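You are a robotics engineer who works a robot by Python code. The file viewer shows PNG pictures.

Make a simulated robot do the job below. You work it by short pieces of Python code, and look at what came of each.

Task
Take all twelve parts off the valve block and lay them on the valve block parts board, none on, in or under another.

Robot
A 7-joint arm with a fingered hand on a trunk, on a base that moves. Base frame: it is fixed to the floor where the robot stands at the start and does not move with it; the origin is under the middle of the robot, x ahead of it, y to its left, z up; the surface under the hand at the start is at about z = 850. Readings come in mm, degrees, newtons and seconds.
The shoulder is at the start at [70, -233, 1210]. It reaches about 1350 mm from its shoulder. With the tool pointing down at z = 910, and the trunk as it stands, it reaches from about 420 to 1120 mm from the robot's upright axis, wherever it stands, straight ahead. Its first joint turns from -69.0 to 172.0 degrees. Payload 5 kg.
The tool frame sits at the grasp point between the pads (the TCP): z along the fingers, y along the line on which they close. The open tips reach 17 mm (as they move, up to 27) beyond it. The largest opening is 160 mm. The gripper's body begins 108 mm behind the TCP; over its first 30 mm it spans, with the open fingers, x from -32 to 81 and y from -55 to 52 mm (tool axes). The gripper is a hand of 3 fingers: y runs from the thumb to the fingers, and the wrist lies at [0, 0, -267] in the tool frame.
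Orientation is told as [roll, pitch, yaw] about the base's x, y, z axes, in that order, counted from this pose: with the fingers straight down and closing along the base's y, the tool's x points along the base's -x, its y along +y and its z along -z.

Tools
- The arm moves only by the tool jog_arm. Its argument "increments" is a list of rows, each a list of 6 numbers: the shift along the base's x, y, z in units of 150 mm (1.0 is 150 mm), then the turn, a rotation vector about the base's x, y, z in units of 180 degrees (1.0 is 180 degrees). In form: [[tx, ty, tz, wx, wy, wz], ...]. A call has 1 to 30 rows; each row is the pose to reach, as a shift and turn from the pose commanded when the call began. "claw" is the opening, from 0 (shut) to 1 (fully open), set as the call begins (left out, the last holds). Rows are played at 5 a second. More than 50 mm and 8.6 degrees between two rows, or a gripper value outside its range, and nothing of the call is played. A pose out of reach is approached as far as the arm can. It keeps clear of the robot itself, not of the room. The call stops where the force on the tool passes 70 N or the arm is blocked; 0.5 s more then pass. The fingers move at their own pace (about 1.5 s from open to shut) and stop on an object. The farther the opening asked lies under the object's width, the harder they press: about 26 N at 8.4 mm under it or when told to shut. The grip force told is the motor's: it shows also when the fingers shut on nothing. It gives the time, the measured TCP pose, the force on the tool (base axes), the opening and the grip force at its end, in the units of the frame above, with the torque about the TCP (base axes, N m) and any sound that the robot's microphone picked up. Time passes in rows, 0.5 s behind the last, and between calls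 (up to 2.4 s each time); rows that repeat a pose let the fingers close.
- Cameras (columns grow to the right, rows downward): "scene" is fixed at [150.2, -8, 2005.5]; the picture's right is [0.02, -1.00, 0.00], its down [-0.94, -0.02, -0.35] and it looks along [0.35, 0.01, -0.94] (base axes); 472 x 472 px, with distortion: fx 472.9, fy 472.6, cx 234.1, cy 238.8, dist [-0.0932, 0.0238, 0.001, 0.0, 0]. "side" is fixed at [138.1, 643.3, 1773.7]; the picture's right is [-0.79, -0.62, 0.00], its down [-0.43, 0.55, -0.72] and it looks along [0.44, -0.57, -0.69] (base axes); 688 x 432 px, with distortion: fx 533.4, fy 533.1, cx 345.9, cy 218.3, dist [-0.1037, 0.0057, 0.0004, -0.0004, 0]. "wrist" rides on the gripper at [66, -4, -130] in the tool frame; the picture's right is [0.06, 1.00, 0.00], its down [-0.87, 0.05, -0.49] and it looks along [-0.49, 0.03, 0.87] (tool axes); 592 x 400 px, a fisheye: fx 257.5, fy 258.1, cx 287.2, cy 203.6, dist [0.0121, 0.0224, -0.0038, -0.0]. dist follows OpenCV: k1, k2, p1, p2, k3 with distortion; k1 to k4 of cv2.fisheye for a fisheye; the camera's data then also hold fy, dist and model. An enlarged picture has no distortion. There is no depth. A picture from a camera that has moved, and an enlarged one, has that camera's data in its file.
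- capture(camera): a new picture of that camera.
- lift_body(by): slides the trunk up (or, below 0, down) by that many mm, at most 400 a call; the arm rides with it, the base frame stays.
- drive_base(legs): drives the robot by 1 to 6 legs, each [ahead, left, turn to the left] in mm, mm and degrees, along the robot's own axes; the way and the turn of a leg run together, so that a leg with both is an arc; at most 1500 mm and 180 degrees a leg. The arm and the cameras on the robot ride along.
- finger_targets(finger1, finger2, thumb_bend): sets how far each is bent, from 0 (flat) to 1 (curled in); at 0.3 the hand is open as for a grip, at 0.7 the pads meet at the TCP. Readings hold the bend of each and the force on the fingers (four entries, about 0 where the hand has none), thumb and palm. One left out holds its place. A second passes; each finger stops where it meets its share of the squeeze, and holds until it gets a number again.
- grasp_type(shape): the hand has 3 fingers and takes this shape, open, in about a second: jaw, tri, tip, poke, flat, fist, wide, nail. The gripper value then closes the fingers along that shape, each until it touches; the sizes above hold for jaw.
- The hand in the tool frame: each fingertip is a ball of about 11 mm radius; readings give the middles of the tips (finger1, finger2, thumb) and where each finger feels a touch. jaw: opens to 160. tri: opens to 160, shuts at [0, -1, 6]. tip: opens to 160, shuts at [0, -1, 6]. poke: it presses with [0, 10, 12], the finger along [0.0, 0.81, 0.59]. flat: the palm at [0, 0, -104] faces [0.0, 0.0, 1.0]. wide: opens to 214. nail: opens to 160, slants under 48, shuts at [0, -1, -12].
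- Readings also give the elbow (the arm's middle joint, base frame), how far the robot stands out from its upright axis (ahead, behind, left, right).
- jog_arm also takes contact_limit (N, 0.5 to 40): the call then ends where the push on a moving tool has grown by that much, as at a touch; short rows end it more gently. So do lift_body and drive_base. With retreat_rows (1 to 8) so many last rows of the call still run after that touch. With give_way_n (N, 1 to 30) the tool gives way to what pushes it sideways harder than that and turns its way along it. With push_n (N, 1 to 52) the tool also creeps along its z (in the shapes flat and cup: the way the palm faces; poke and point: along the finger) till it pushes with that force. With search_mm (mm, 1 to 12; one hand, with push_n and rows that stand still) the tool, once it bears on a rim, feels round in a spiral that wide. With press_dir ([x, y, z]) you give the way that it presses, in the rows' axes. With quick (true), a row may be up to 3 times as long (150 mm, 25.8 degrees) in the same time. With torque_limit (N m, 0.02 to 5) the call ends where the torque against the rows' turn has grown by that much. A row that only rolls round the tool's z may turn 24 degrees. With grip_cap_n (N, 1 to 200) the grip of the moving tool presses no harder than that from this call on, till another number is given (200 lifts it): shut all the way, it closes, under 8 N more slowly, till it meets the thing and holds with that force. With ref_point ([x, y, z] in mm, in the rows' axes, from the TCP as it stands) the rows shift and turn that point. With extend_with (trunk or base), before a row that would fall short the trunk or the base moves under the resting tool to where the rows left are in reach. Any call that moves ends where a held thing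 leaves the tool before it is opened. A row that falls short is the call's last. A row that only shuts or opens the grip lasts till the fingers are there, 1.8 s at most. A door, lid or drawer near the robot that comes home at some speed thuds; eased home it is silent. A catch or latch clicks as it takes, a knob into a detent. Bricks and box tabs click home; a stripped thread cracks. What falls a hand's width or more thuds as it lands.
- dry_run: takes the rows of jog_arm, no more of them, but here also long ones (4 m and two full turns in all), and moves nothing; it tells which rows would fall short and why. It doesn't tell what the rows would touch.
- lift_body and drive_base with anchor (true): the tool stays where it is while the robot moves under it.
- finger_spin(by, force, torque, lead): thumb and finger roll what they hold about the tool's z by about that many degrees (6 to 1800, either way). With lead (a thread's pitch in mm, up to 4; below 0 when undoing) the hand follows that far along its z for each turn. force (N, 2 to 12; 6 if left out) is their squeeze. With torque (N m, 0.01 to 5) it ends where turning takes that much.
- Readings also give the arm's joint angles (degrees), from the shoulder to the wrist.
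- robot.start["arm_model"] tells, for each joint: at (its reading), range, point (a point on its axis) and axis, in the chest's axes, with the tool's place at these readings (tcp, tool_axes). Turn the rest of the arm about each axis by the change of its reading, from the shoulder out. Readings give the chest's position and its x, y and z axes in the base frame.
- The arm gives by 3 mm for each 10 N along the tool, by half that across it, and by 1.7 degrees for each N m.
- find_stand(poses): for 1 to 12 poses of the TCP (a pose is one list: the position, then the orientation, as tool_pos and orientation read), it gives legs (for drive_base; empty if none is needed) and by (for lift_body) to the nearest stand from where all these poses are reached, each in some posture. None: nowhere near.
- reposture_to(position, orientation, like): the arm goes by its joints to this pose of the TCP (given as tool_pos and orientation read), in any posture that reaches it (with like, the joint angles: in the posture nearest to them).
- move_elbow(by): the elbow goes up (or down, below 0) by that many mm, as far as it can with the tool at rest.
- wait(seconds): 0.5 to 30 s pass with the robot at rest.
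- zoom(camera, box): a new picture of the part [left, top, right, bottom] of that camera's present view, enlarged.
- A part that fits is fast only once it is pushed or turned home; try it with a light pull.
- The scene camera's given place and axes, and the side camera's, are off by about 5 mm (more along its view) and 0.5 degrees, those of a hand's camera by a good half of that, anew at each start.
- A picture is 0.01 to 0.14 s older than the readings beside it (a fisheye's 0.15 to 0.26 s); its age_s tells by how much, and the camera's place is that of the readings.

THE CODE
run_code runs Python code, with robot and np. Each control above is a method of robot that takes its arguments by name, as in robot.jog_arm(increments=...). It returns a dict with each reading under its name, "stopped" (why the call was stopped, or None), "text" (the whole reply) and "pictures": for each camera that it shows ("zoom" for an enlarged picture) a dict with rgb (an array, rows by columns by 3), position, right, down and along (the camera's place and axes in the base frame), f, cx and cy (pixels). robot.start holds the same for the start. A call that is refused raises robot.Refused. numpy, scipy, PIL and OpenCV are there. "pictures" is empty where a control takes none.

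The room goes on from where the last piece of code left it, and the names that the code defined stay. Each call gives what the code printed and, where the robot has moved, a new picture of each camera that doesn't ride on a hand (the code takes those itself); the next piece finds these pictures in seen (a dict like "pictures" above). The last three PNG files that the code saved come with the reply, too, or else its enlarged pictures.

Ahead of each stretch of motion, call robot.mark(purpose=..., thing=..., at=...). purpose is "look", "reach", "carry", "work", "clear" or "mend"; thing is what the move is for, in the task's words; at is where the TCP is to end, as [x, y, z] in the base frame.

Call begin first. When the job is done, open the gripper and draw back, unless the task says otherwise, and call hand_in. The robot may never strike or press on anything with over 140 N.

Request:
begin()

```text
The code runs in /workdir/runs/start0.
time_s: 0.0
tool_pos: [676.3, -154.6, 1232.3]
orientation: [0.1, 0.1, 0.0]
wrist_force: [0.7, -0.2, 0.3]
wrist_torque: [0.02, 0.03, 0.0]
opening: 159.9
grip_force: 0.0
shape: jaw
bend: [0.3, 0.3, 0.3]
finger forces: [0.1, 0.0, 0.0, 0.0, 0.1, 0.1]
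fingertips: [[15.2, 89.8, 6.5], [-15.0, 89.6, 7.1], [0.8, -92.5, 4.6]]
joint angles: [140.3, 31.3, -114.1, 106.1, -83.7, 41.1, 67.9]
elbow: [400.8, -497.6, 1581.3]
trunk travel left (down, up): [-600.0, 340.0]
robot x, y, heading: [0.3, -0.8, -0.1]
stands out: [740.0, 280.0, 280.0, 592.0]
chest position: [4.6, -4.6, 1209.5]
chest axes: [[1.0, 0.0, -0.0039], [0.0, 1.0, 0.0034], [0.0039, -0.0034, 1.0]]
at 0 s; pictures: scene, side
```

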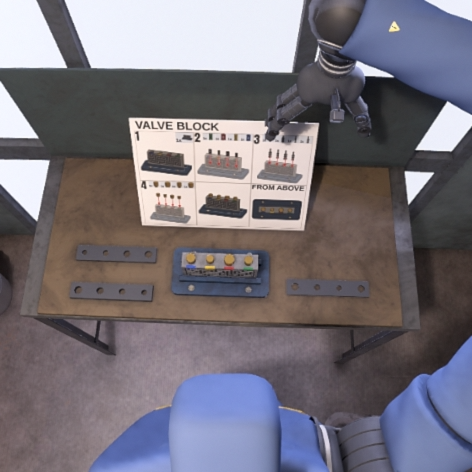

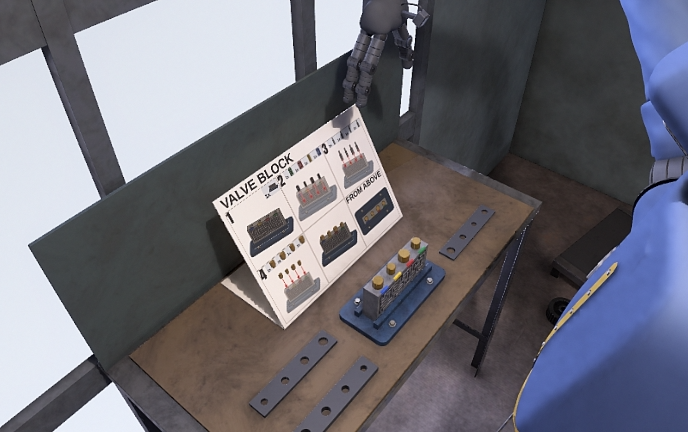

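```python
from PIL import Image
def save(p,name): Image.fromarray(np.asarray(p['rgb']).astype('uint8')).save(name)
def Z(cam,box,name):
    r=robot.zoom(camera=cam,box=box); p=r['pictures']['zoom']; save(p,name); return p
print(robot.start.keys())
print(robot.start['arm_model'])
a=Z('scene',[120,110,330,240],'a.png')
b=Z('scene',[160,225,280,315],'b.png')
c=Z('side',[330,225,460,355],'c.png')
print({k:v for k,v in a.items() if k!='rgb'}, a['rgb'].shape)
```

```text
dict_keys(['stopped', 'text', 'time_s', 'tool_pos', 'orientation', 'wrist_force', 'wrist_torque', 'opening', 'grip_force', 'shape', 'bend', 'finger forces', 'fingertips', 'joint angles', 'elbow', 'trunk travel left (down, up)', 'robot x, y, heading', 'stands out', 'chest position', 'chest axes', 'pictures', 'arm_model'])
{'at': [140.28, 31.3, -114.14, 106.14, -83.7, 41.09, 67.88], 'range': [[-66.0, 170.0], [-23.0, 147.0], [-147.0, 147.0], [2.0, 144.0], [-84.0, 84.0], [-115.0, 115.0], [-172.0, 172.0]], 'point': [[65.3, -141.1, 1.3], [65.3, -229.1, 1.6], [156.8, -316.2, 113.0], [393.7, -490.2, 376.8], [607.2, -121.9, 365.8], [665.1, -145.7, 295.3], [665.5, -146.0, 240.3]], 'axis': [[0.0, -1.0, 0.0034], [0.7717, -0.0022, -0.636], [0.5434, -0.5173, 0.6611], [-0.569, 0.352, 0.7431], [0.6935, -0.2801, 0.6637], [0.3767, 0.9263, -0.0027], [0.007, -0.0058, -1.0]], 'slides': [False, False, False, False, False, False, False], 'tcp': [667.0, -147.2, 28.6], 'tool_axes': [[-1.0, 0.0001, -0.007], [0.0002, 1.0, -0.0058], [0.007, -0.0058, -1.0]]}
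{'position': array([ 150.2,   -8. , 2005.5]), 'right': array([ 0.0239, -0.9997,  0.    ]), 'down': array([-0.9369, -0.0224, -0.349 ]), 'along': array([ 0.3489,  0.0083, -0.9371]), 'f': 1050.0, 'cx': 256.6, 'cy': 379.6, 'age_s': 0.027} (472, 472, 3)
at 0 s; pictures: a.png, b.png, c.png
```

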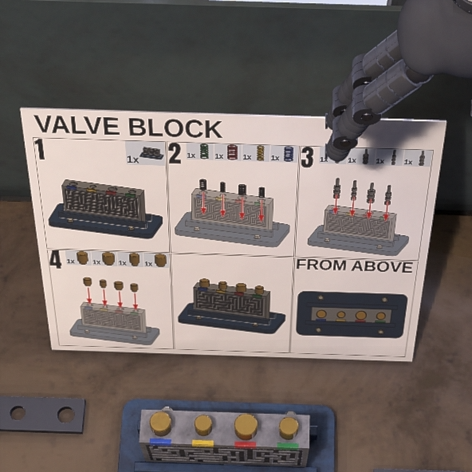

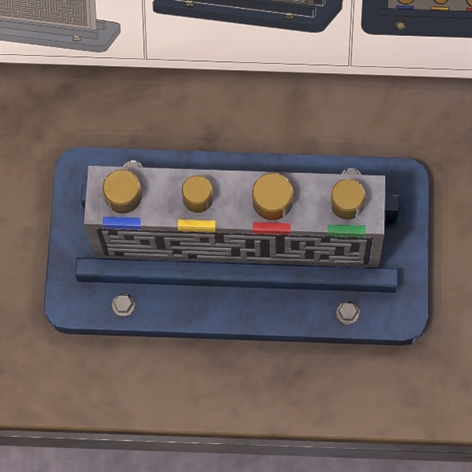

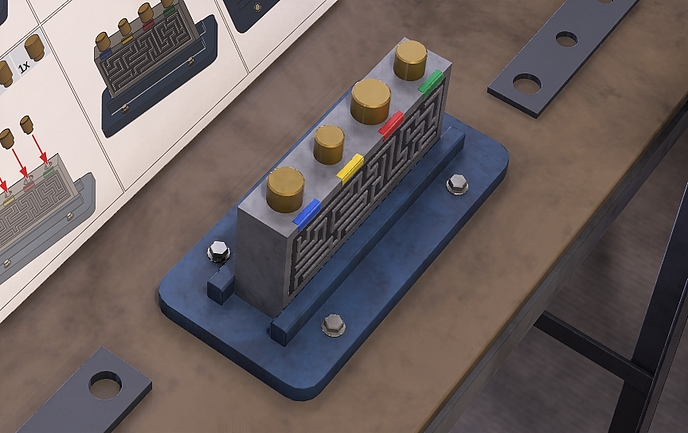

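```python
a=Z('scene',[190,128,260,188],'a.png')
b=Z('scene',[250,128,320,188],'b.png')
c=Z('scene',[133,172,203,232],'c.png')
```

```text
at 0 s; pictures: a.png, b.png, c.png
```

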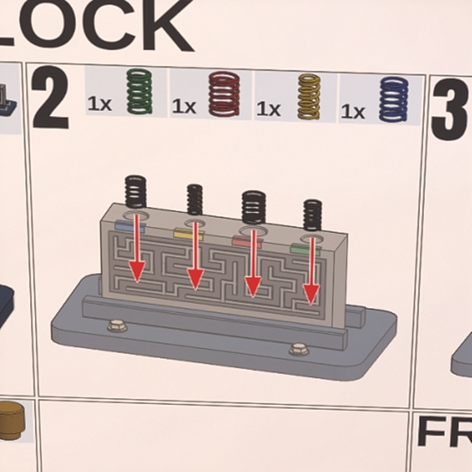

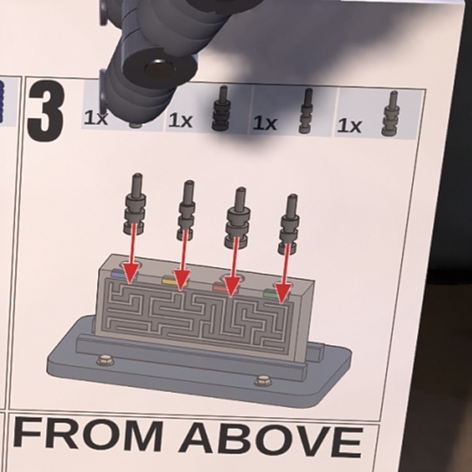

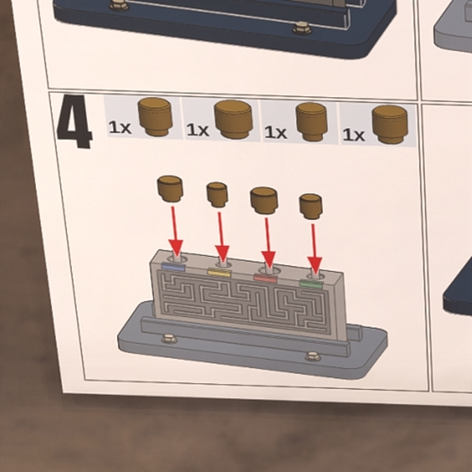

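```python
a=Z('scene',[60,225,170,320],'a.png')
b=Z('scene',[275,240,385,335],'b.png')
c=Z('side',[230,310,400,432],'c.png')
```

```text
at 0 s; pictures: a.png, b.png, c.png
```

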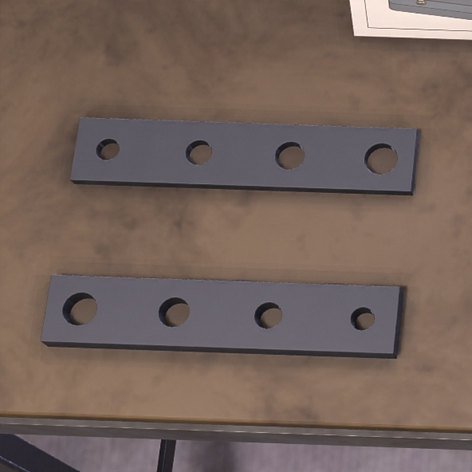

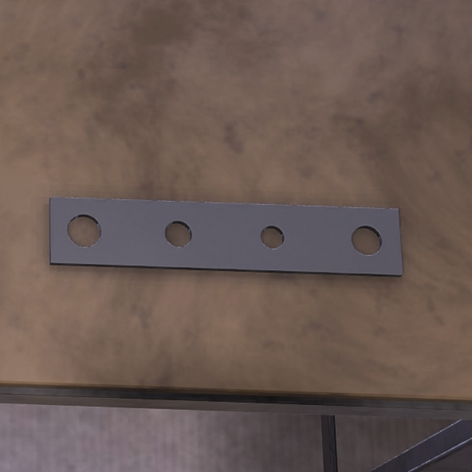

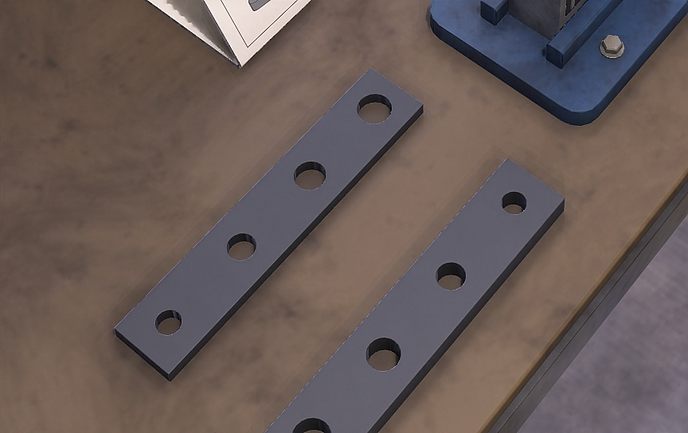

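```python
s1=Z('scene',[180,228,260,308],'a.png')
s2=Z('side',[350,232,450,312],'b.png')
s3=Z('side',[335,265,435,345],'c.png')
for p in (s1,s2,s3): print({k:v for k,v in p.items() if k!='rgb'}, p['rgb'].shape)
```

```text
{'position': array([ 150.2,   -8. , 2005.5]), 'right': array([ 0.0239, -0.9997,  0.    ]), 'down': array([-0.9369, -0.0224, -0.349 ]), 'along': array([ 0.3489,  0.0083, -0.9371]), 'f': 2780.7, 'cx': 319.1, 'cy': 63.7, 'age_s': 0.027} (472, 472, 3)
{'position': array([ 138.1,  643.3, 1773.7]), 'right': array([-0.7868, -0.6172,  0.    ]), 'down': array([-0.4282,  0.5458, -0.7202]), 'along': array([ 0.4445, -0.5666, -0.6938]), 'f': 2864.4, 'cx': 51.5, 'cy': -73.8, 'age_s': 0.032} (433, 688, 3)
{'position': array([ 138.1,  643.3, 1773.7]), 'right': array([-0.7868, -0.6172,  0.    ]), 'down': array([-0.4282,  0.5458, -0.7202]), 'along': array([ 0.4445, -0.5666, -0.6938]), 'f': 2846.2, 'cx': 133.3, 'cy': -249.4, 'age_s': 0.032} (433, 688, 3)
at 0 s; pictures: a.png, b.png, c.png
```

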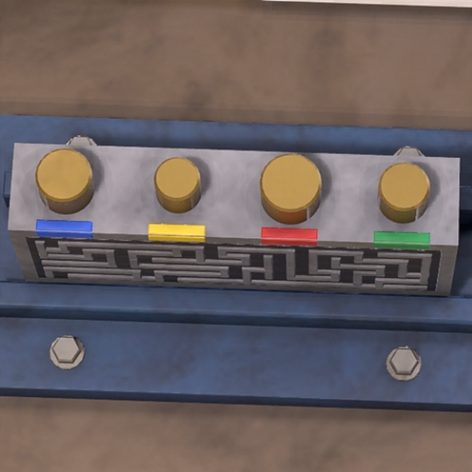

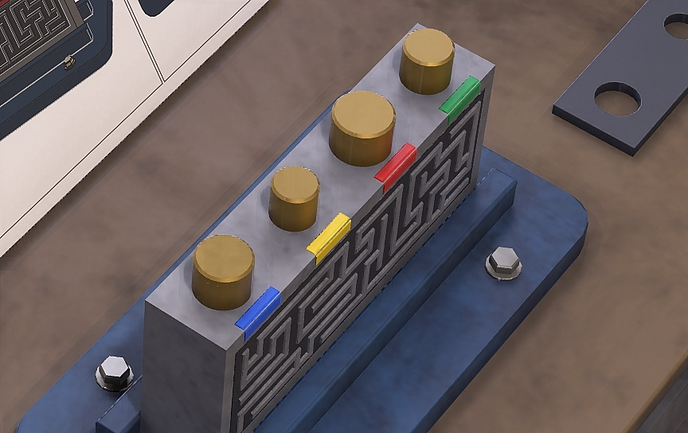

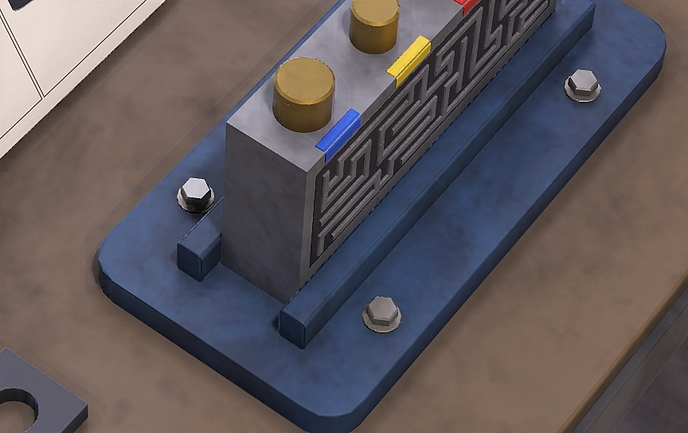

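```python
def ray(p,u,v):
    d=np.array(p['along'])+np.array(p['right'])*(u-p['cx'])/p['f']+np.array(p['down'])*(v-p['cy'])/p['f']
    return np.array(p['position'],float), d/np.linalg.norm(d)
def tri(*rays):
    A=np.zeros((3,3));b=np.zeros(3)
    for o,d in rays:
        M=np.eye(3)-np.outer(d,d);A+=M;b+=M@o
    x=np.linalg.solve(A,b)
    return x,[np.linalg.norm(np.cross(x-o,d)) for o,d in rays]
def onz(p,u,v,z):
    o,d=ray(p,u,v); return o+d*(z-o[2])/d[2]
def proj(p,X):
    v=np.array(X,float)-p['position']; z=v@p['along']
    return np.array([p['cx']+p['f']*(v@p['right'])/z,p['cy']+p['f']*(v@p['down'])/z])
np.set_printoptions(precision=1,suppress=True)
for n,a,b in [('blue',(64,174),(223,257)),('yel',(177,178),(294,185)),('red',(291,181),(362,114)),('green',(405,185),(428,47)),
              ('c far left',(14,143),(146,298)),('c near left',(9,231),(226,349)),('c near right',(459,246),(495,66)),('c far right',(460,157),(418,23)),('bolt R',(403,359),(505,257))]:
    print(n,*tri(ray(s1,*a),ray(s2,*b)))
print('boltL',*tri(ray(s1,66,349),ray(s3,381,309)))
L1=Z('scene',[65,235,165,310],'a.png')
L2=Z('side',[240,320,390,432],'b.png')
R1=Z('scene',[280,250,376,326],'c.png')
```

```text
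blue [484.8  98.5 990.2] [np.float64(3.9021325851764495), np.float64(3.902132585176397)]
yel [484.4  55.1 989.4] [np.float64(3.9092527710499323), np.float64(3.909252771049803)]
red [484.3  11.2 989.5] [np.float64(3.9381651169974266), np.float64(3.9381651169973306)]
green [483.6 -32.6 989.6] [np.float64(3.903694613814591), np.float64(3.903694613814711)]
c far left [501.8 120.4 975.6] [np.float64(3.9171826312269333), np.float64(3.917182631226964)]
c near left [466.7 120.3 974.1] [np.float64(4.28249479838876), np.float64(4.282494798388776)]
c near right [465.  -54.2 973.1] [np.float64(4.228251523393976), np.float64(4.228251523393659)]
c far right [500.6 -54.4 974.2] [np.float64(3.850957704255085), np.float64(3.8509577042550167)]
bolt R [439.1 -35.1 896.7] [np.float64(4.105639717405702), np.float64(4.105639717405769)]
boltL [440.8 103.4 894.9] [np.float64(4.404892509136086), np.float64(4.404892509136108)]
at 0 s; pictures: a.png, b.png, c.png
```

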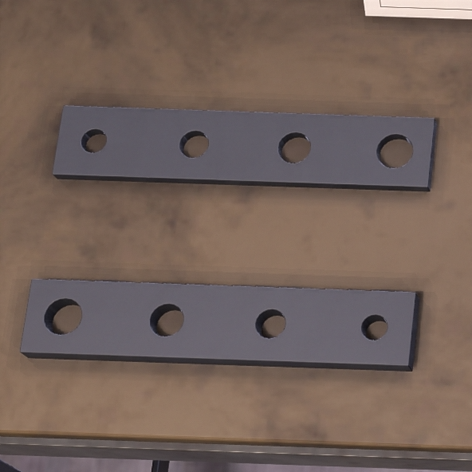

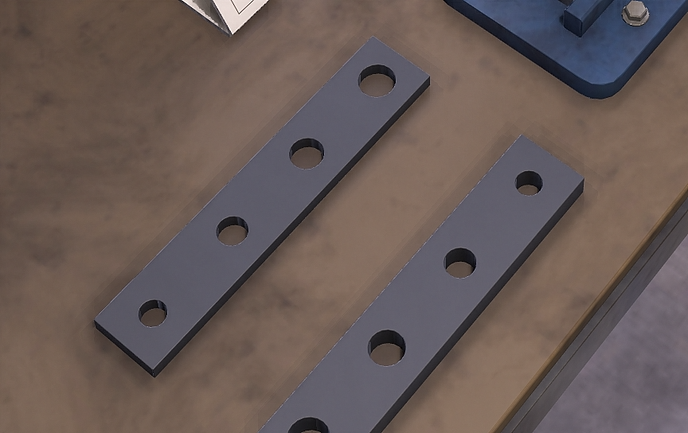

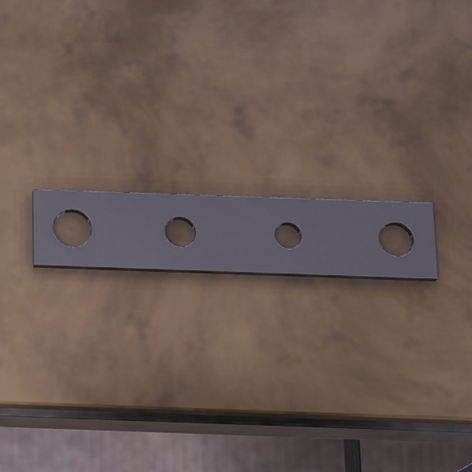

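```python
R2=Z('side',[420,190,520,270],'b.png')
for n,a,b in [('A1',(94,140),(152,313)),('A2',(194,144),(232,231)),('A3',(294,148),(306,154)),('A4',(395,151),(377,80)),
              ('B2',(167,320),(387,348)),('B3',(271,323),(460,263)),('B4',(375,327),(529,183))]:
    print(n,*tri(ray(L1,*a),ray(L2,*b)))
r=robot.capture(camera='wrist'); w0=r['pictures']['wrist']; save(w0,'a.png')
print({k:v for k,v in w0.items() if k!='rgb'})
print(r['text'])
```

```text
A1 [526.6 379.9 885.2] [np.float64(3.8074828091548243), np.float64(3.807482809154725)]
A2 [525.7 325.4 885.1] [np.float64(3.8781061665161896), np.float64(3.8781061665164596)]
A3 [525.2 271.2 884.6] [np.float64(4.174884135605591), np.float64(4.1748841356057635)]
A4 [524.6 216.2 885.2] [np.float64(4.1637895835555465), np.float64(4.163789583555628)]
B2 [426.8 326.3 889.8] [np.float64(3.8326342667656284), np.float64(3.8326342667655826)]
B3 [426.6 271.8 889.3] [np.float64(3.8223224194117553), np.float64(3.8223224194117713)]
B4 [425.9 217.2 889.3] [np.float64(3.9933926814156777), np.float64(3.9933926814157514)]
{'position': array([ 610.7, -159.4, 1360.5]), 'right': array([-0.1,  1. ,  0. ]), 'down': array([0.9, 0.1, 0.5]), 'along': array([ 0.5,  0. , -0.9]), 'f': 257.5, 'cx': 287.2, 'cy': 203.6, 'fy': 258.1, 'dist': array([ 0.,  0., -0., -0.]), 'model': 'fisheye', 'age_s': 0.192}
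taken
at 0 s; pictures: b.png, a.png
```

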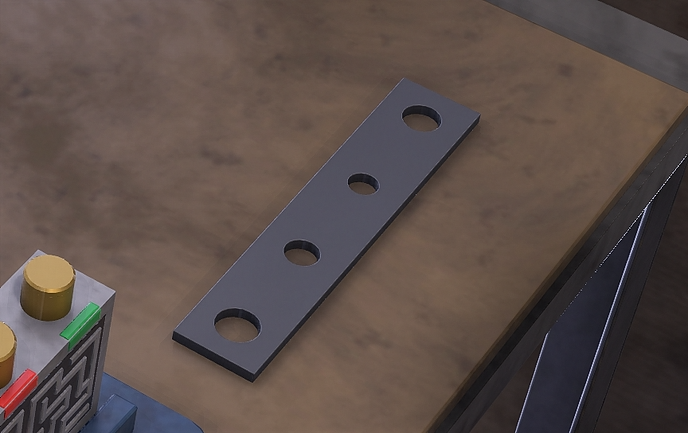

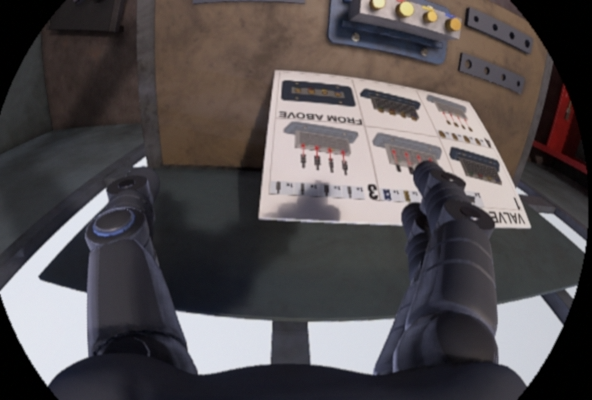

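```python
a=Z('scene',[145,185,195,230],'a.png')
b=Z('side',[275,250,335,315],'b.png')
c=Z('side',[285,160,350,225],'c.png')
```

```text
at 0 s; pictures: a.png, b.png, c.png
```

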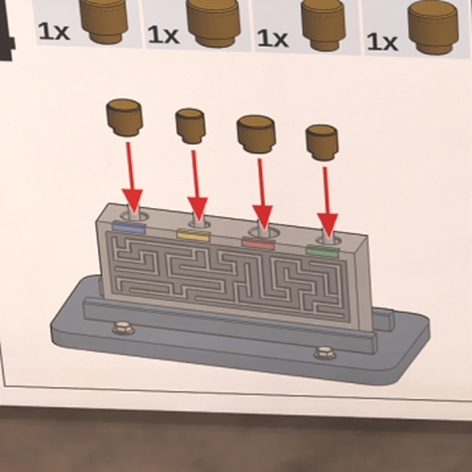

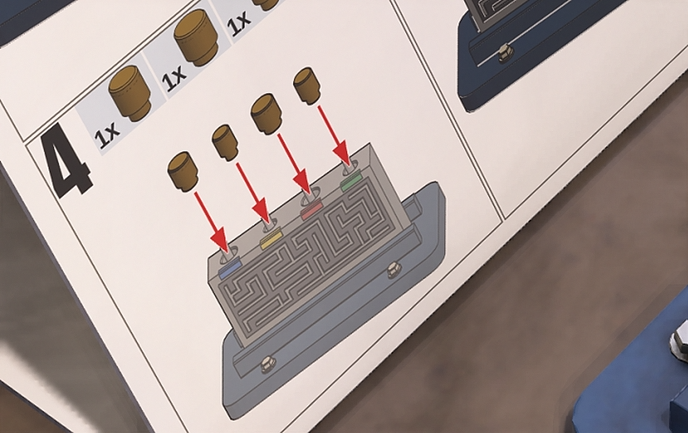

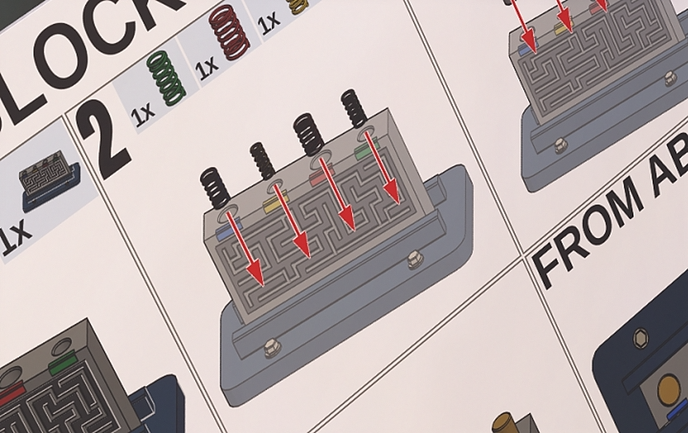

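```python
a=Z('scene',[135,128,200,183],'a.png')
b=Z('side',[320,115,385,195],'b.png')
c=Z('scene',[195,178,310,230],'c.png')
```

```text
at 0 s; pictures: a.png, b.png, c.png
```

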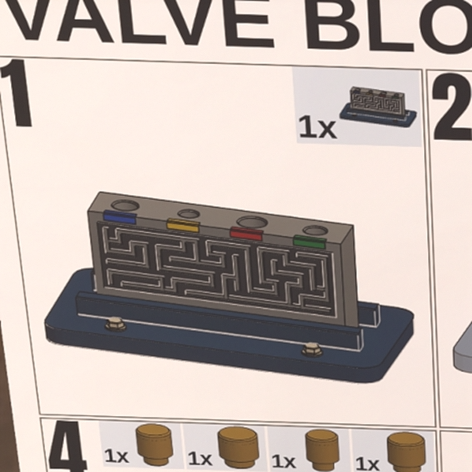

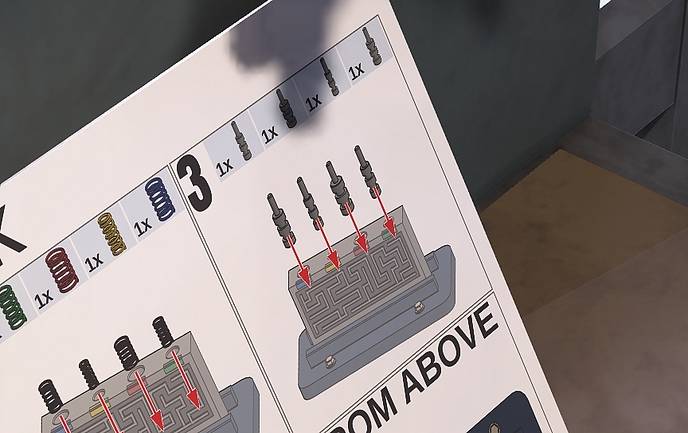

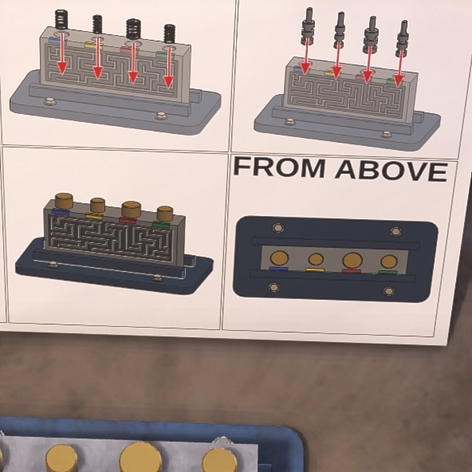

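```python
np.set_printoptions(precision=3,suppress=True)
print({k:v for k,v in w0.items() if k!='rgb'})
W1=Z('wrist',[320,0,470,100],'a.png')
W2=Z('wrist',[440,0,560,100],'b.png')
print({k:v for k,v in W1.items() if k!='rgb'})
for n,b in [('C1',((72,228),(237,325))),('C2',((180,232),(302,253))),('C3',((288,236),(363,184))),('C4',((396,239),(421,118)))]:
    print(n,*tri(ray(R1,*b[0]),ray(R2,*b[1])))
for yaw in (90,-90):
    poses=[[x,y,z,0,0,yaw] for x,y,z in [(484,98,990),(484,-33,990),(484,30,1060),(440,-130,905),(440,-295,905),(526,380,910),(426,380,930),(426,217,930)]]
    print(yaw, robot.find_stand(poses=poses))
```

```text
{'position': array([ 610.7, -159.4, 1360.5]), 'right': array([-0.062,  0.998,  0.   ]), 'down': array([0.87 , 0.054, 0.49 ]), 'along': array([ 0.489,  0.031, -0.872]), 'f': 257.5, 'cx': 287.2, 'cy': 203.6, 'fy': 258.1, 'dist': array([ 0.012,  0.022, -0.004, -0.   ]), 'model': 'fisheye', 'age_s': 0.192}
{'position': array([ 610.7, -159.4, 1360.5]), 'right': array([-0.062,  0.998,  0.   ]), 'down': array([0.87 , 0.054, 0.49 ]), 'along': array([ 0.489,  0.031, -0.872]), 'f': 609.5, 'cx': -82.6, 'cy': 800.2, 'age_s': 0.192}
C1 [ 451.694 -149.234  882.033] [np.float64(4.714435523455823), np.float64(4.714435523455652)]
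C2 [ 450.908 -203.725  882.071] [np.float64(4.713017041543837), np.float64(4.713017041543696)]
C3 [ 450.307 -258.099  882.226] [np.float64(4.921674412800847), np.float64(4.921674412800898)]
C4 [ 449.969 -312.388  882.579] [np.float64(4.930145943183448), np.float64(4.930145943183375)]
90 {'stopped': None, 'text': 'legs: [[-75.0, 0.0, 0.0]]\nby: 0.0', 'legs': [[-75.0, 0.0, 0.0]], 'by': 0.0, 'pictures': {}}
-90 {'stopped': None, 'text': 'legs: [[-75.0, 75.0, 0.0]]\nby: 200.0', 'legs': [[-75.0, 75.0, 0.0]], 'by': 200.0, 'pictures': {}}
at 0 s; pictures: scene, side, a.png, b.png
```

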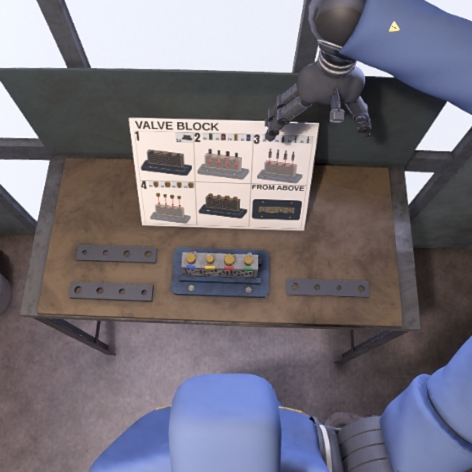

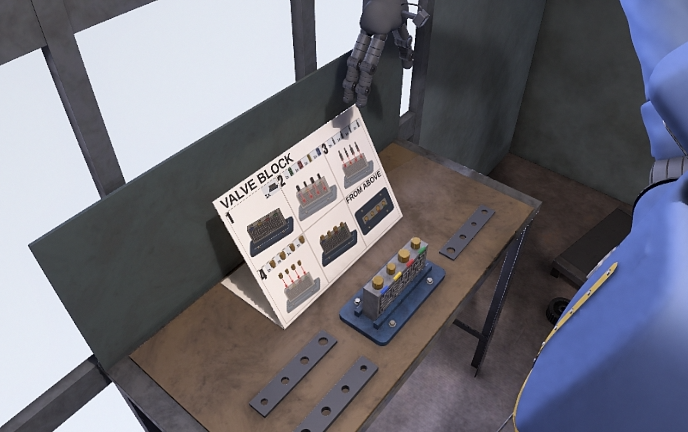

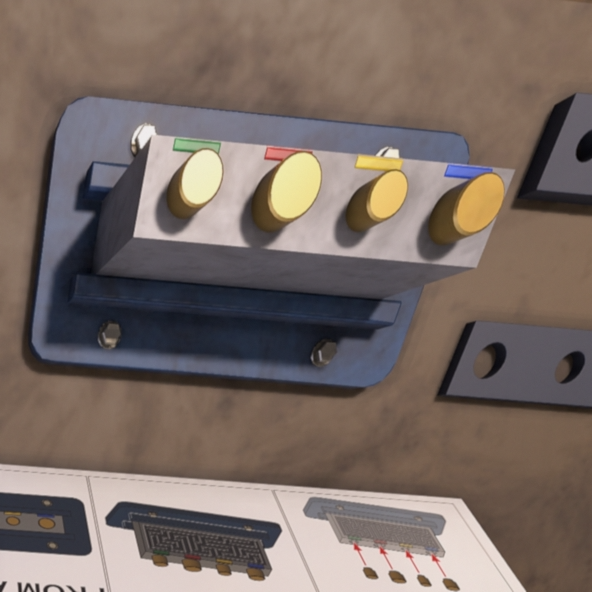

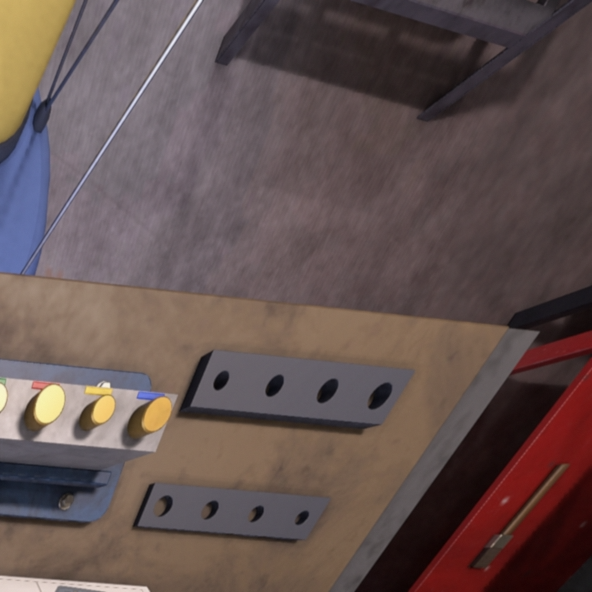

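```python
from scipy.spatial.transform import Rotation as Rot
P0=np.array(robot.start['tool_pos'])
def dry(pts,yaw,dx=0,dy=0,dz=0):
    rows=[list((np.array(p)+[dx,dy,dz]-P0)/150)+[0,0,yaw/180] for p in pts]
    return robot.dry_run(increments=rows)['text']
pts=[(484,-33,1060),(484,-33,990),(450,-149,960),(450,-149,900),(450,-312,900),(484,98,1040),(484,98,990),(426,217,1000),(426,217,920),(426,380,920),(526,380,910)]
for dx in (0,50,100,150):
    print(dx,dry(pts,90,dx)); print()
print(dry(pts,-90,100))
```

```text
0 would fall short: row 3, 4, 5, 6 (row 3: joint 3, 4 at its end (1 is at the shoulder); short by 21.0 mm and 1.0 degrees; another posture of the arm reaches the last pose; with extend_with the robot looks for a place from which the rows are in reach)
fingertips at the last pose, as now bent (base frame): [[435.0, 365.0, 903.0], [435.0, 395.0, 903.0], [617.0, 380.0, 905.0]]

50 every row is in reach
fingertips at the last pose, as now bent (base frame): [[485.0, 365.0, 903.0], [485.0, 395.0, 903.0], [667.0, 380.0, 905.0]]

100 every row is in reach
fingertips at the last pose, as now bent (base frame): [[535.0, 365.0, 903.0], [535.0, 395.0, 903.0], [717.0, 380.0, 905.0]]

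150 every row is in reach
fingertips at the last pose, as now bent (base frame): [[585.0, 365.0, 903.0], [585.0, 395.0, 903.0], [767.0, 380.0, 905.0]]

would fall short: row 1, 2, 3, 4, 5, 6, 7, 8, 9, 10, 11 (row 1: joint 5, 7 at its end (1 is at the shoulder); short by 26.0 mm and 10.0 degrees; another posture of the arm reaches the last pose; with extend_with the robot looks for a place from which the rows are in reach)
fingertips at the last pose, as now bent (base frame): [[715.0, 395.0, 903.0], [715.0, 365.0, 903.0], [533.0, 380.0, 905.0]]
at 0 s; pictures: scene, side
```

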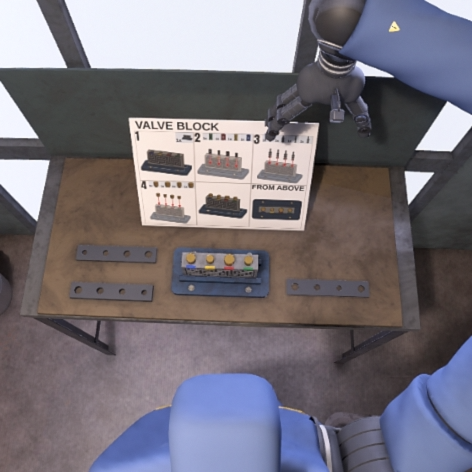

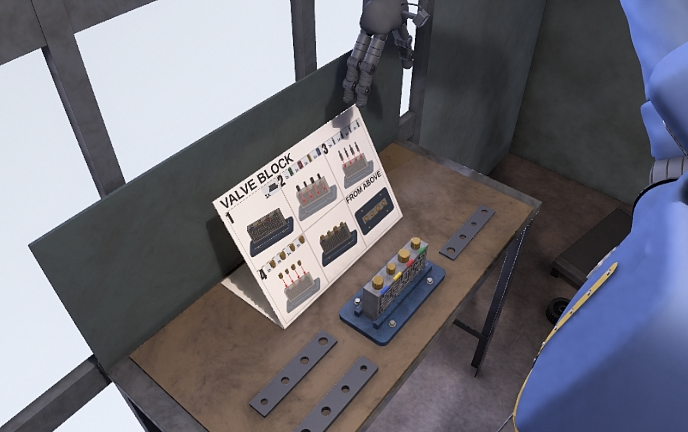

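```python
import pickle
S={'r':robot.start}
def upd(r):
    if 'tool_pos' in r: S['r']=r
    return r
def pos(): return np.array(S['r']['tool_pos'],float)
def Rof(o): return Rot.from_euler('xyz',o,degrees=True)
def show(r,keys=('time_s','tool_pos','orientation','wrist_force','wrist_torque','opening','grip_force','finger forces','fingertips','joint angles')):
    print('stopped:',r['stopped']); print({k:r.get(k) for k in keys})
    for l in r['text'].split('\n'):
        if 'sound' in l or 'heard' in l or 'short' in l: print('  !',l)
def rows_to(way,ori=None,step=40,nmin=2,blend=0):
    """way: absolute TCP points; eased, corners rounded"""
    p0=pos(); pts=[p0]+[np.array(w,float) for w in way]
    dense=[pts[0]]
    for a,b in zip(pts[:-1],pts[1:]):
        n=max(1,int(np.linalg.norm(b-a)/0.5)); dense+=[a+(b-a)*(i+1)/n for i in range(n)]
    dense=np.array(dense)
    if blend>0:
        k=int(blend/0.5); out=dense.copy()
        for i in range(len(dense)):
            h=min(k,i,len(dense)-1-i); out[i]=dense[i-h:i+h+1].mean(0)
        dense=out
    s=np.r_[0,np.cumsum(np.linalg.norm(np.diff(dense,axis=0),axis=1))]+np.arange(len(dense))*1e-9
    rv=np.zeros(3) if ori is None else (Rof(ori)*Rof(S['r']['orientation']).inv()).as_rotvec(degrees=True)
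    n=max(nmin,int(np.ceil(1.3*s[-1]/step)),int(np.ceil(1.3*np.linalg.norm(rv)/8.3)))
    t=np.arange(1,n+1)/n; e=0.45*t+0.55*(3*t*t-2*t**3)
    return [list((np.array([np.interp(x*s[-1],s,dense[:,j]) for j in range(3)])-p0)/150)+list(rv*x/180) for x in e]
def go(way,ori=None,step=40,nmin=2,blend=0,hold=0,**kw):
    rows=rows_to(way,ori,step,nmin,blend); rows+=[rows[-1]]*hold
    return upd(robot.jog_arm(increments=[[float(v) for v in r] for r in rows],**kw))
robot.mark(purpose='reach',thing='plug at the green mark',at=[484,-33,1060])
r=upd(robot.drive_base(legs=[[-110,0,0]])); print(r['text'])
r=go([(484,-33,1060)],ori=(0,0,90),claw=0.32); print(r['text'])
w1=robot.capture(camera='wrist')['pictures']['wrist']; save(w1,'a.png')
```

```text
time_s: 1.8
tool_pos: [565.5, -156.5, 1231.0]
orientation: [0.1, 0.2, 0.0]
wrist_force: [-0.1, 0.3, -0.1]
wrist_torque: [-0.01, -0.02, -0.01]
opening: 159.9
grip_force: 0.0
shape: jaw
bend: [0.3, 0.3, 0.3]
finger forces: [0.0, 0.0, 0.0, 0.0, 0.1, 0.0]
fingertips: [[15.2, 89.8, 6.5], [-15.0, 89.6, 7.1], [0.8, -92.5, 4.6]]
joint angles: [140.2, 31.3, -114.2, 106.0, -83.7, 41.1, 67.8]
elbow: [285.5, -496.9, 1580.5]
trunk travel left (down, up): [-600.0, 340.0]
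robot x, y, heading: [-114.6, -1.1, -0.0]
stands out: [741.0, 280.0, 280.0, 593.0]
chest position: [-108.3, -3.6, 1209.6]
chest axes: [[1.0, -0.0001, -0.0039], [0.0001, 1.0, 0.0034], [0.0039, -0.0034, 1.0]]
time_s: 6.0
tool_pos: [481.5, -32.4, 1060.9]
orientation: [0.0, -0.2, 89.8]
wrist_force: [-0.2, 0.9, 0.3]
wrist_torque: [-0.04, 0.0, 0.0]
opening: 50.8
grip_force: 0.1
shape: jaw
bend: [0.57, 0.57, 0.57]
finger forces: [0.1, 0.0, 0.0, 0.0, 0.1, 0.0]
fingertips: [[15.3, 35.7, 5.9], [-14.6, 35.6, 5.5], [0.5, -38.0, 5.9]]
joint angles: [135.7, 22.5, -118.5, 122.9, -59.7, 30.1, 8.1]
elbow: [337.7, -422.1, 1581.6]
joints allow a turn about the tool's z of: [160.0, -180.0]
trunk travel left (down, up): [-600.0, 340.0]
robot x, y, heading: [-114.3, -1.1, -0.0]
stands out: [681.0, 280.0, 280.0, 512.0]
chest position: [-108.4, -4.2, 1210.6]
chest axes: [[1.0, 0.0001, -0.0038], [-0.0001, 1.0, 0.0028], [0.0038, -0.0028, 1.0]]
at 6 s; pictures: scene, side, a.png
```

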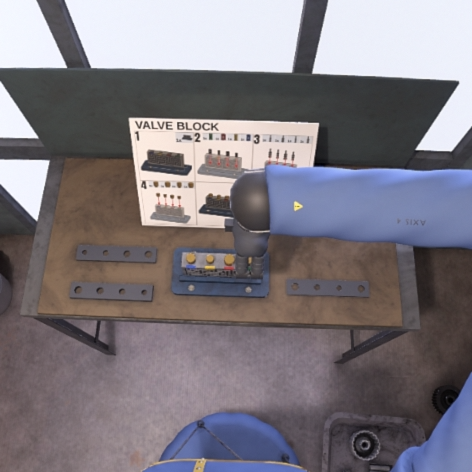

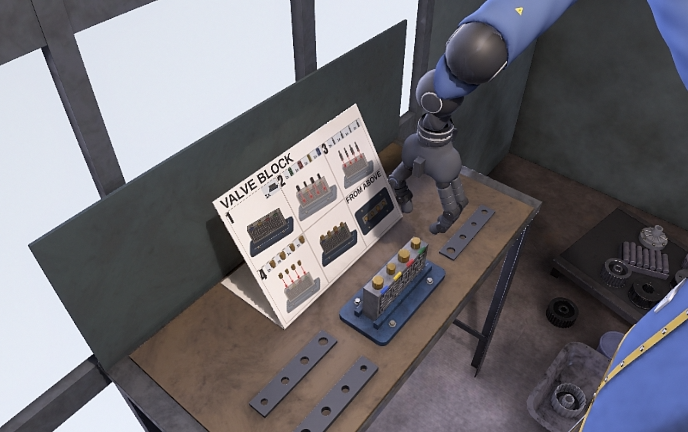

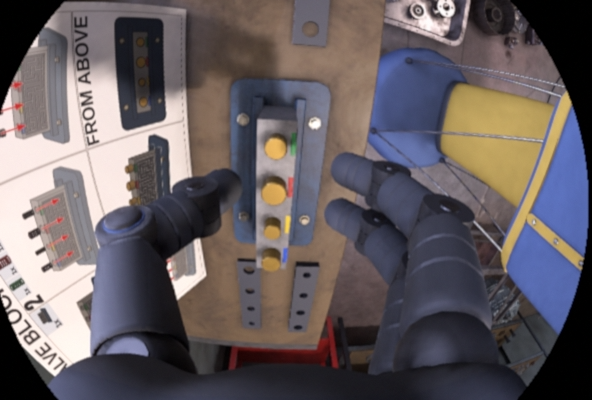

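```python
V1=Z('wrist',[190,110,360,280],'a.png')
V2=Z('wrist',[225,245,335,345],'b.png')
V3=Z('wrist',[250,0,370,100],'c.png')
for p in (V1,V2,V3): print({k:v for k,v in p.items() if k!='rgb'})
```

```text
{'position': array([ 485.9,  -98.8, 1189.6]), 'right': array([-0.998, -0.059, -0.   ]), 'down': array([-0.051,  0.868,  0.495]), 'along': array([-0.029,  0.494, -0.869]), 'f': 825.4, 'cx': 341.5, 'cy': 328.1, 'age_s': 0.193}
{'position': array([ 485.9,  -98.8, 1189.6]), 'right': array([-0.998, -0.059, -0.   ]), 'down': array([-0.051,  0.868,  0.495]), 'along': array([-0.029,  0.494, -0.869]), 'f': 1231.9, 'cx': 336.0, 'cy': -184.9, 'age_s': 0.193}
{'position': array([ 485.9,  -98.8, 1189.6]), 'right': array([-0.998, -0.059, -0.   ]), 'down': array([-0.051,  0.868,  0.495]), 'along': array([-0.029,  0.494, -0.869]), 'f': 983.7, 'cx': 179.4, 'cy': 1009.0, 'age_s': 0.193}
at 6 s; pictures: a.png, b.png, c.png
```

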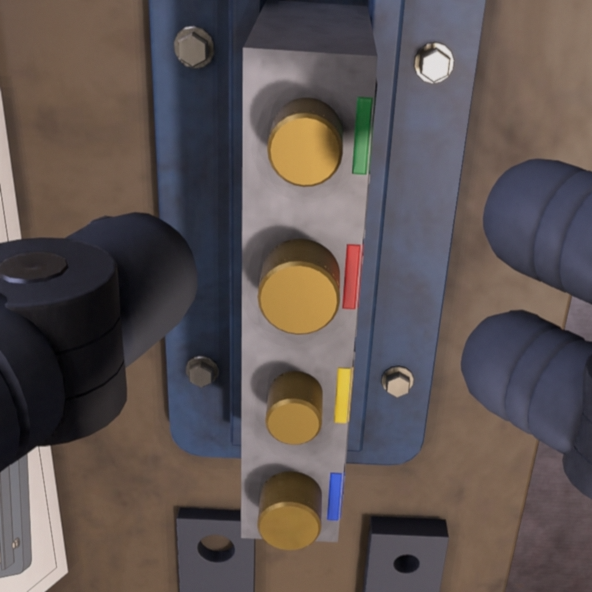

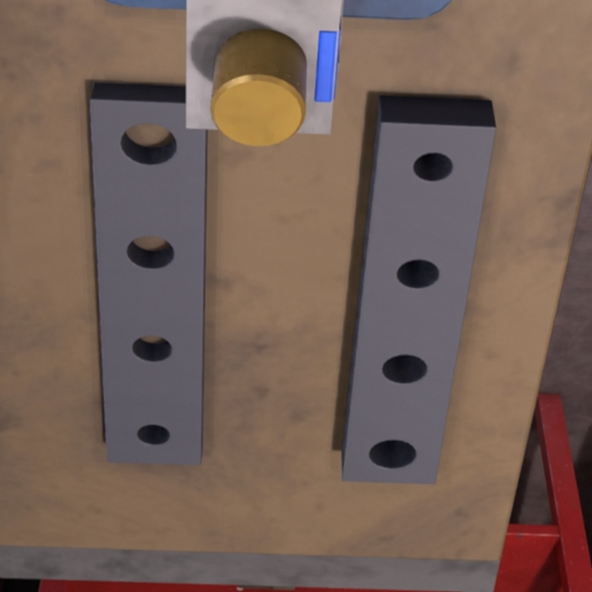

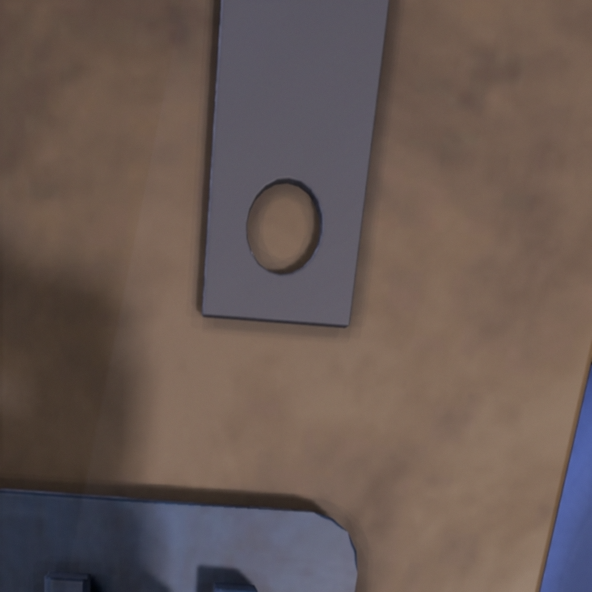

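```python
import cv2
R0=np.diag([-1.,1,-1])
def toolR(r): return Rof(r['orientation']).as_matrix()@R0
def tipsW(r): return np.array(r['tool_pos'])+np.array(r['fingertips'])@toolR(r).T
r1=S['r']
def overlay(p,circles,name,scale=1):
    im=np.ascontiguousarray(np.asarray(p['rgb']).astype('uint8')); 
    if scale!=1: im=cv2.resize(im,None,fx=scale,fy=scale,interpolation=cv2.INTER_CUBIC)
    for pts,col in circles:
        for X in pts:
            u=(proj(p,X)+0.5)*scale-0.5; cv2.circle(im,(int(round(u[0])),int(round(u[1]))),1,col,-1)
    Image.fromarray(im).save(name)
def sphere_outline(p,c,R=11,n=40):
    v=c-p['position']; d=np.linalg.norm(v); v=v/d
    a=np.cross(v,[0.3,0.5,0.1]);a/=np.linalg.norm(a);b=np.cross(v,a)
    rr=R*np.sqrt(1-R*R/d/d); cc=c-v*R*R/d
    return [cc+rr*(a*np.cos(t)+b*np.sin(t)) for t in np.linspace(0,2*np.pi,n,endpoint=False)]
overlay(V1,[(sphere_outline(V1,t),(0,255,0)) for t in tipsW(r1)],'a.png',2)
```

```text
at 6 s; pictures: a.png
```

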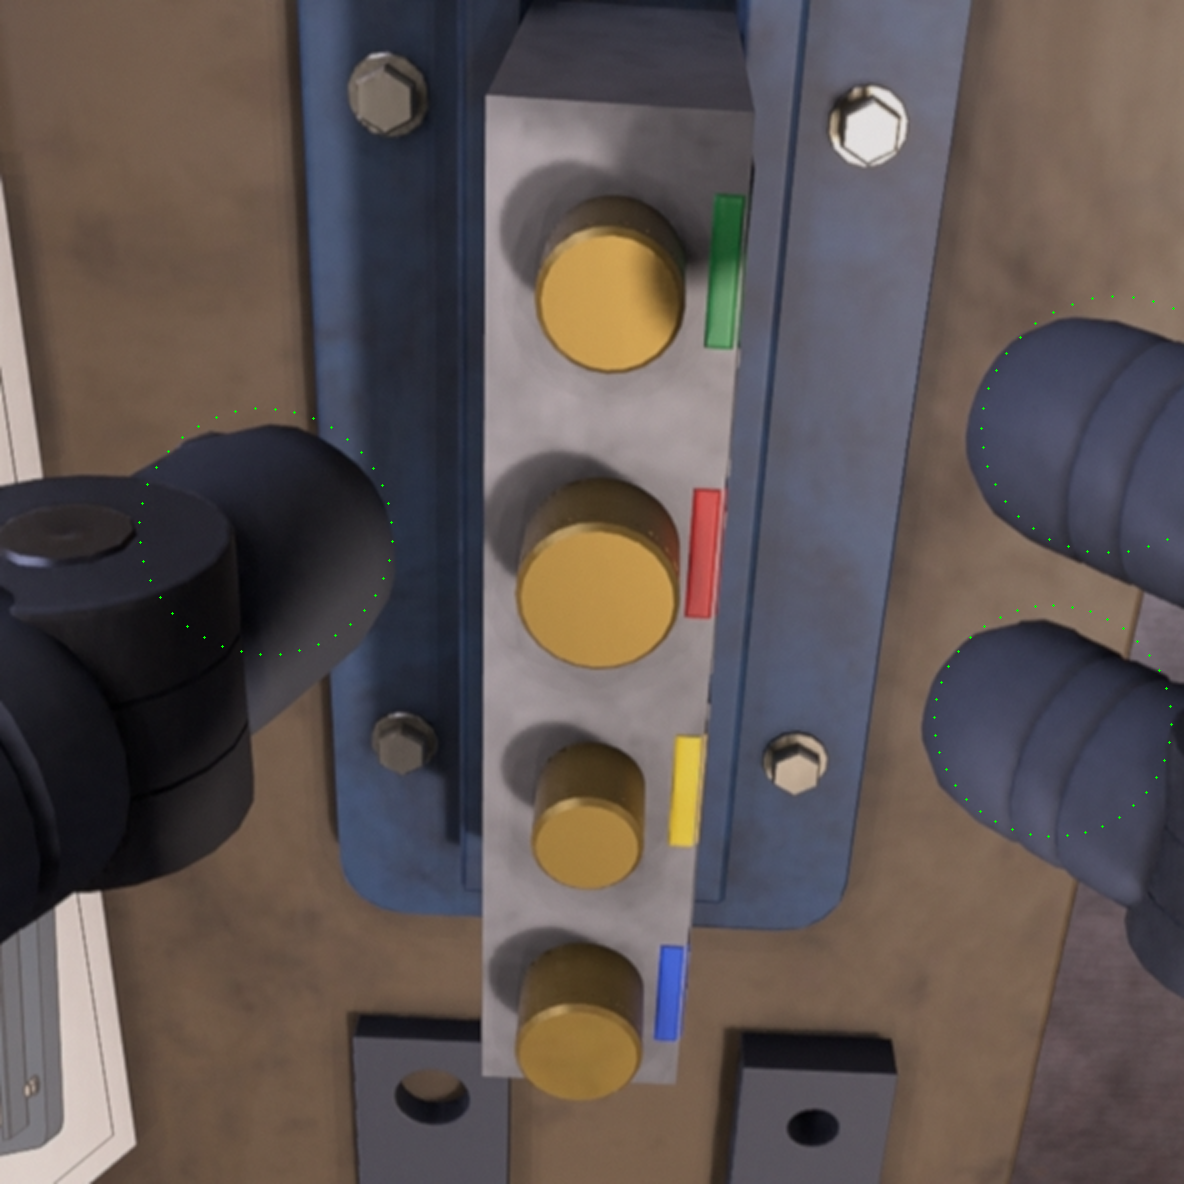

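```python
from scipy.optimize import least_squares
r0=robot.start
OBS=[] # (camkind, picture, reading, name, u, v, sigma)
def add(kind,p,r,d,s=1.0):
    for n,(u,v) in d.items(): OBS.append((kind,p,r,n,u,v,s))
add('scene',s1,None,dict(blue=(64,174),yel=(177,178),red=(291,181),green=(405,185),FL=(14,143),NL=(9,231),NR=(459,246),FR=(460,157),boltR=(403,359),boltL=(66,349)),1.2)
add('side',s2,None,dict(blue=(223,257),yel=(294,185),red=(362,114),green=(428,47),FL=(146,298),NL=(226,349),NR=(495,66),FR=(418,23),boltR=(505,257)),1.2)
add('side',s3,None,dict(boltL=(381,309)),1.2)
add('scene',L1,None,dict(A1=(94,140),A2=(194,144),A3=(294,148),A4=(395,151),B1=(63,316),B2=(167,320),B3=(271,323),B4=(375,327)))
add('side',L2,None,dict(A1=(152,313),A2=(232,231),A3=(306,154),A4=(377,80),B2=(387,348),B3=(460,263),B4=(529,183)))
add('scene',R1,None,dict(C1=(72,228),C2=(180,232),C3=(288,236),C4=(396,239)))
add('side',R2,None,dict(C1=(237,325),C2=(302,253),C3=(363,184),C4=(421,118)))
add('wrist',W1,r0,dict(green=(201,177),red=(294,186),yel=(387,196),blue=(478,205),NR=(151,133),FR=(134,237),NL=(514,169),FL=(477,267),A4=(489,360),A3=(570,367)),1.5)
add('wrist',W2,r0,dict(A4=(164,505),A3=(210,509),A2=(257,514),A1=(302,518),B4=(221,380),B3=(274,385),B2=(327,391),B1=(380,396)),1.2)
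add('wrist',V1,r1,dict(green=(305,151.5),red=(298.5,299),yel=(293.5,421),blue=(289.5,528),FR=(243,47.5),NR=(376,54),FL=(241,538),NL=(337.5,541),boltR=(434.5,65),boltL=(397.5,384)),1.2)
add('wrist',V2,r1,dict(A4=(148.5,143.5),A3=(150.5,252.5),A2=(152,348.5),A1=(153.5,434),B4=(432.5,166),B3=(418,273),B2=(404.5,368.5),B1=(392.5,453.5)))
add('wrist',V3,r1,dict(C1=(284,226.5)),1.5)
def corr(kind,p,r,c):
    """picture with corrected pose; c=[dx,dy,dz,rx,ry,rz] in camera axes"""
    M=np.array([p['right'],p['down'],p['along']]).T
    U,_,Vt=np.linalg.svd(M); M=U@Vt
    M2=M@Rot.from_rotvec(c[3:],degrees=True).as_matrix()
    q=dict(p); q['position']=np.array(p['position'])+M@c[:3]; q['right'],q['down'],q['along']=M2.T
    return q
CAL={k:np.zeros(6) for k in ('scene','side','wrist')}
PT={}
TIPOBS=[(V1,tipsW(r1)[0],np.array([-6,5.])),(V1,tipsW(r1)[1],np.array([-5,5.])),(V1,tipsW(r1)[2],np.array([0,6.]))]
def BA(verbose=True):
    names=sorted({o[3] for o in OBS})
    x0=np.concatenate([CAL[k] for k in CAL]+[tri(*[ray(o[1],o[4],o[5]) for o in OBS if o[3]==n])[0] for n in names])
    pics={id(o[1]):(o[0],o[1]) for o in OBS}
    wr=sorted({id(o[2]) for o in OBS if o[0]=='wrist'})
    x0=np.r_[x0,np.zeros(6*len(wr))]
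    def res(x):
        c={k:x[6*i:6*i+6] for i,k in enumerate(CAL)}
        P={n:x[18+3*i:21+3*i] for i,n in enumerate(names)}
        e=x[18+3*len(names):].reshape(-1,6)
        cache={}; out=[]
        for k,p,r,n,u,v,s in OBS:
            if id(p) not in cache: cache[id(p)]=corr(k,p,r,c[k]+(e[wr.index(id(r))] if k=='wrist' else 0))
            out+=list((proj(cache[id(p)],P[n])-[u,v])/s)
        for p,t,d in TIPOBS: out+=list((proj(corr('wrist',p,None,c['wrist']),t)-proj(p,t)-d)/4)
        for k in c: out+=list(c[k]/(np.array([4,4,7,.4,.4,.4])*(0.55 if k=='wrist' else 1)))
        out+=list((e/[.4,.4,.4,.08,.08,.08]).ravel())
        for grp in (['A1','A2','A3','A4'],['B1','B2','B3','B4'],['C1','C2','C3','C4'],['blue','yel','red','green'],['FL','NL','NR','FR']):
            z=np.array([P[n][2] for n in grp]); out+=list((z-z.mean())/0.15)
        return np.array(out)
    sol=least_squares(res,x0,loss='soft_l1'); x=sol.x
    for i,k in enumerate(CAL): CAL[k]=x[6*i:6*i+6]
    for i,n in enumerate(names): PT[n]=x[18+3*i:21+3*i]
    if verbose:
        print('rms',np.sqrt(np.mean(sol.fun**2))); print(CAL); 
        for n in names: print(n,PT[n].round(1))
BA()
```

```text
rms 0.41147750436322345
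{'scene': array([-0.246, -0.977,  3.718,  0.345,  0.049, -0.227]), 'side': array([-1.657,  1.427,  0.242, -0.219, -0.068, -0.086]), 'wrist': array([ 0.205, -1.235, -2.238, -0.114,  0.142,  0.385])}
A1 [534.  382.  872.3]
A2 [533.4 327.1 872.3]
A3 [532.8 272.2 872.3]
A4 [532.4 216.8 872.3]
B1 [433.9 382.9 877.2]
B2 [433.3 327.7 877.2]
B3 [432.9 272.6 877.2]
B4 [432.5 217.6 877.2]
C1 [ 459.5 -152.   869.7]
C2 [ 458.8 -207.   869.7]
C3 [ 458.4 -262.   869.7]
C4 [ 458.3 -316.9  869.7]
FL [509.6 120.  963.5]
FR [508.2 -55.8 963.5]
NL [473.8 119.9 963.5]
NR [472.3 -55.8 963.5]
blue [491.7  98.2 979.7]
boltL [447.8 102.6 882.6]
boltR [446.6 -37.3 884. ]
green [490.5 -33.6 979.7]
red [491.   10.3 979.7]
yel [491.3  54.3 979.7]
at 6 s; pictures: none, as the robot has not moved
```

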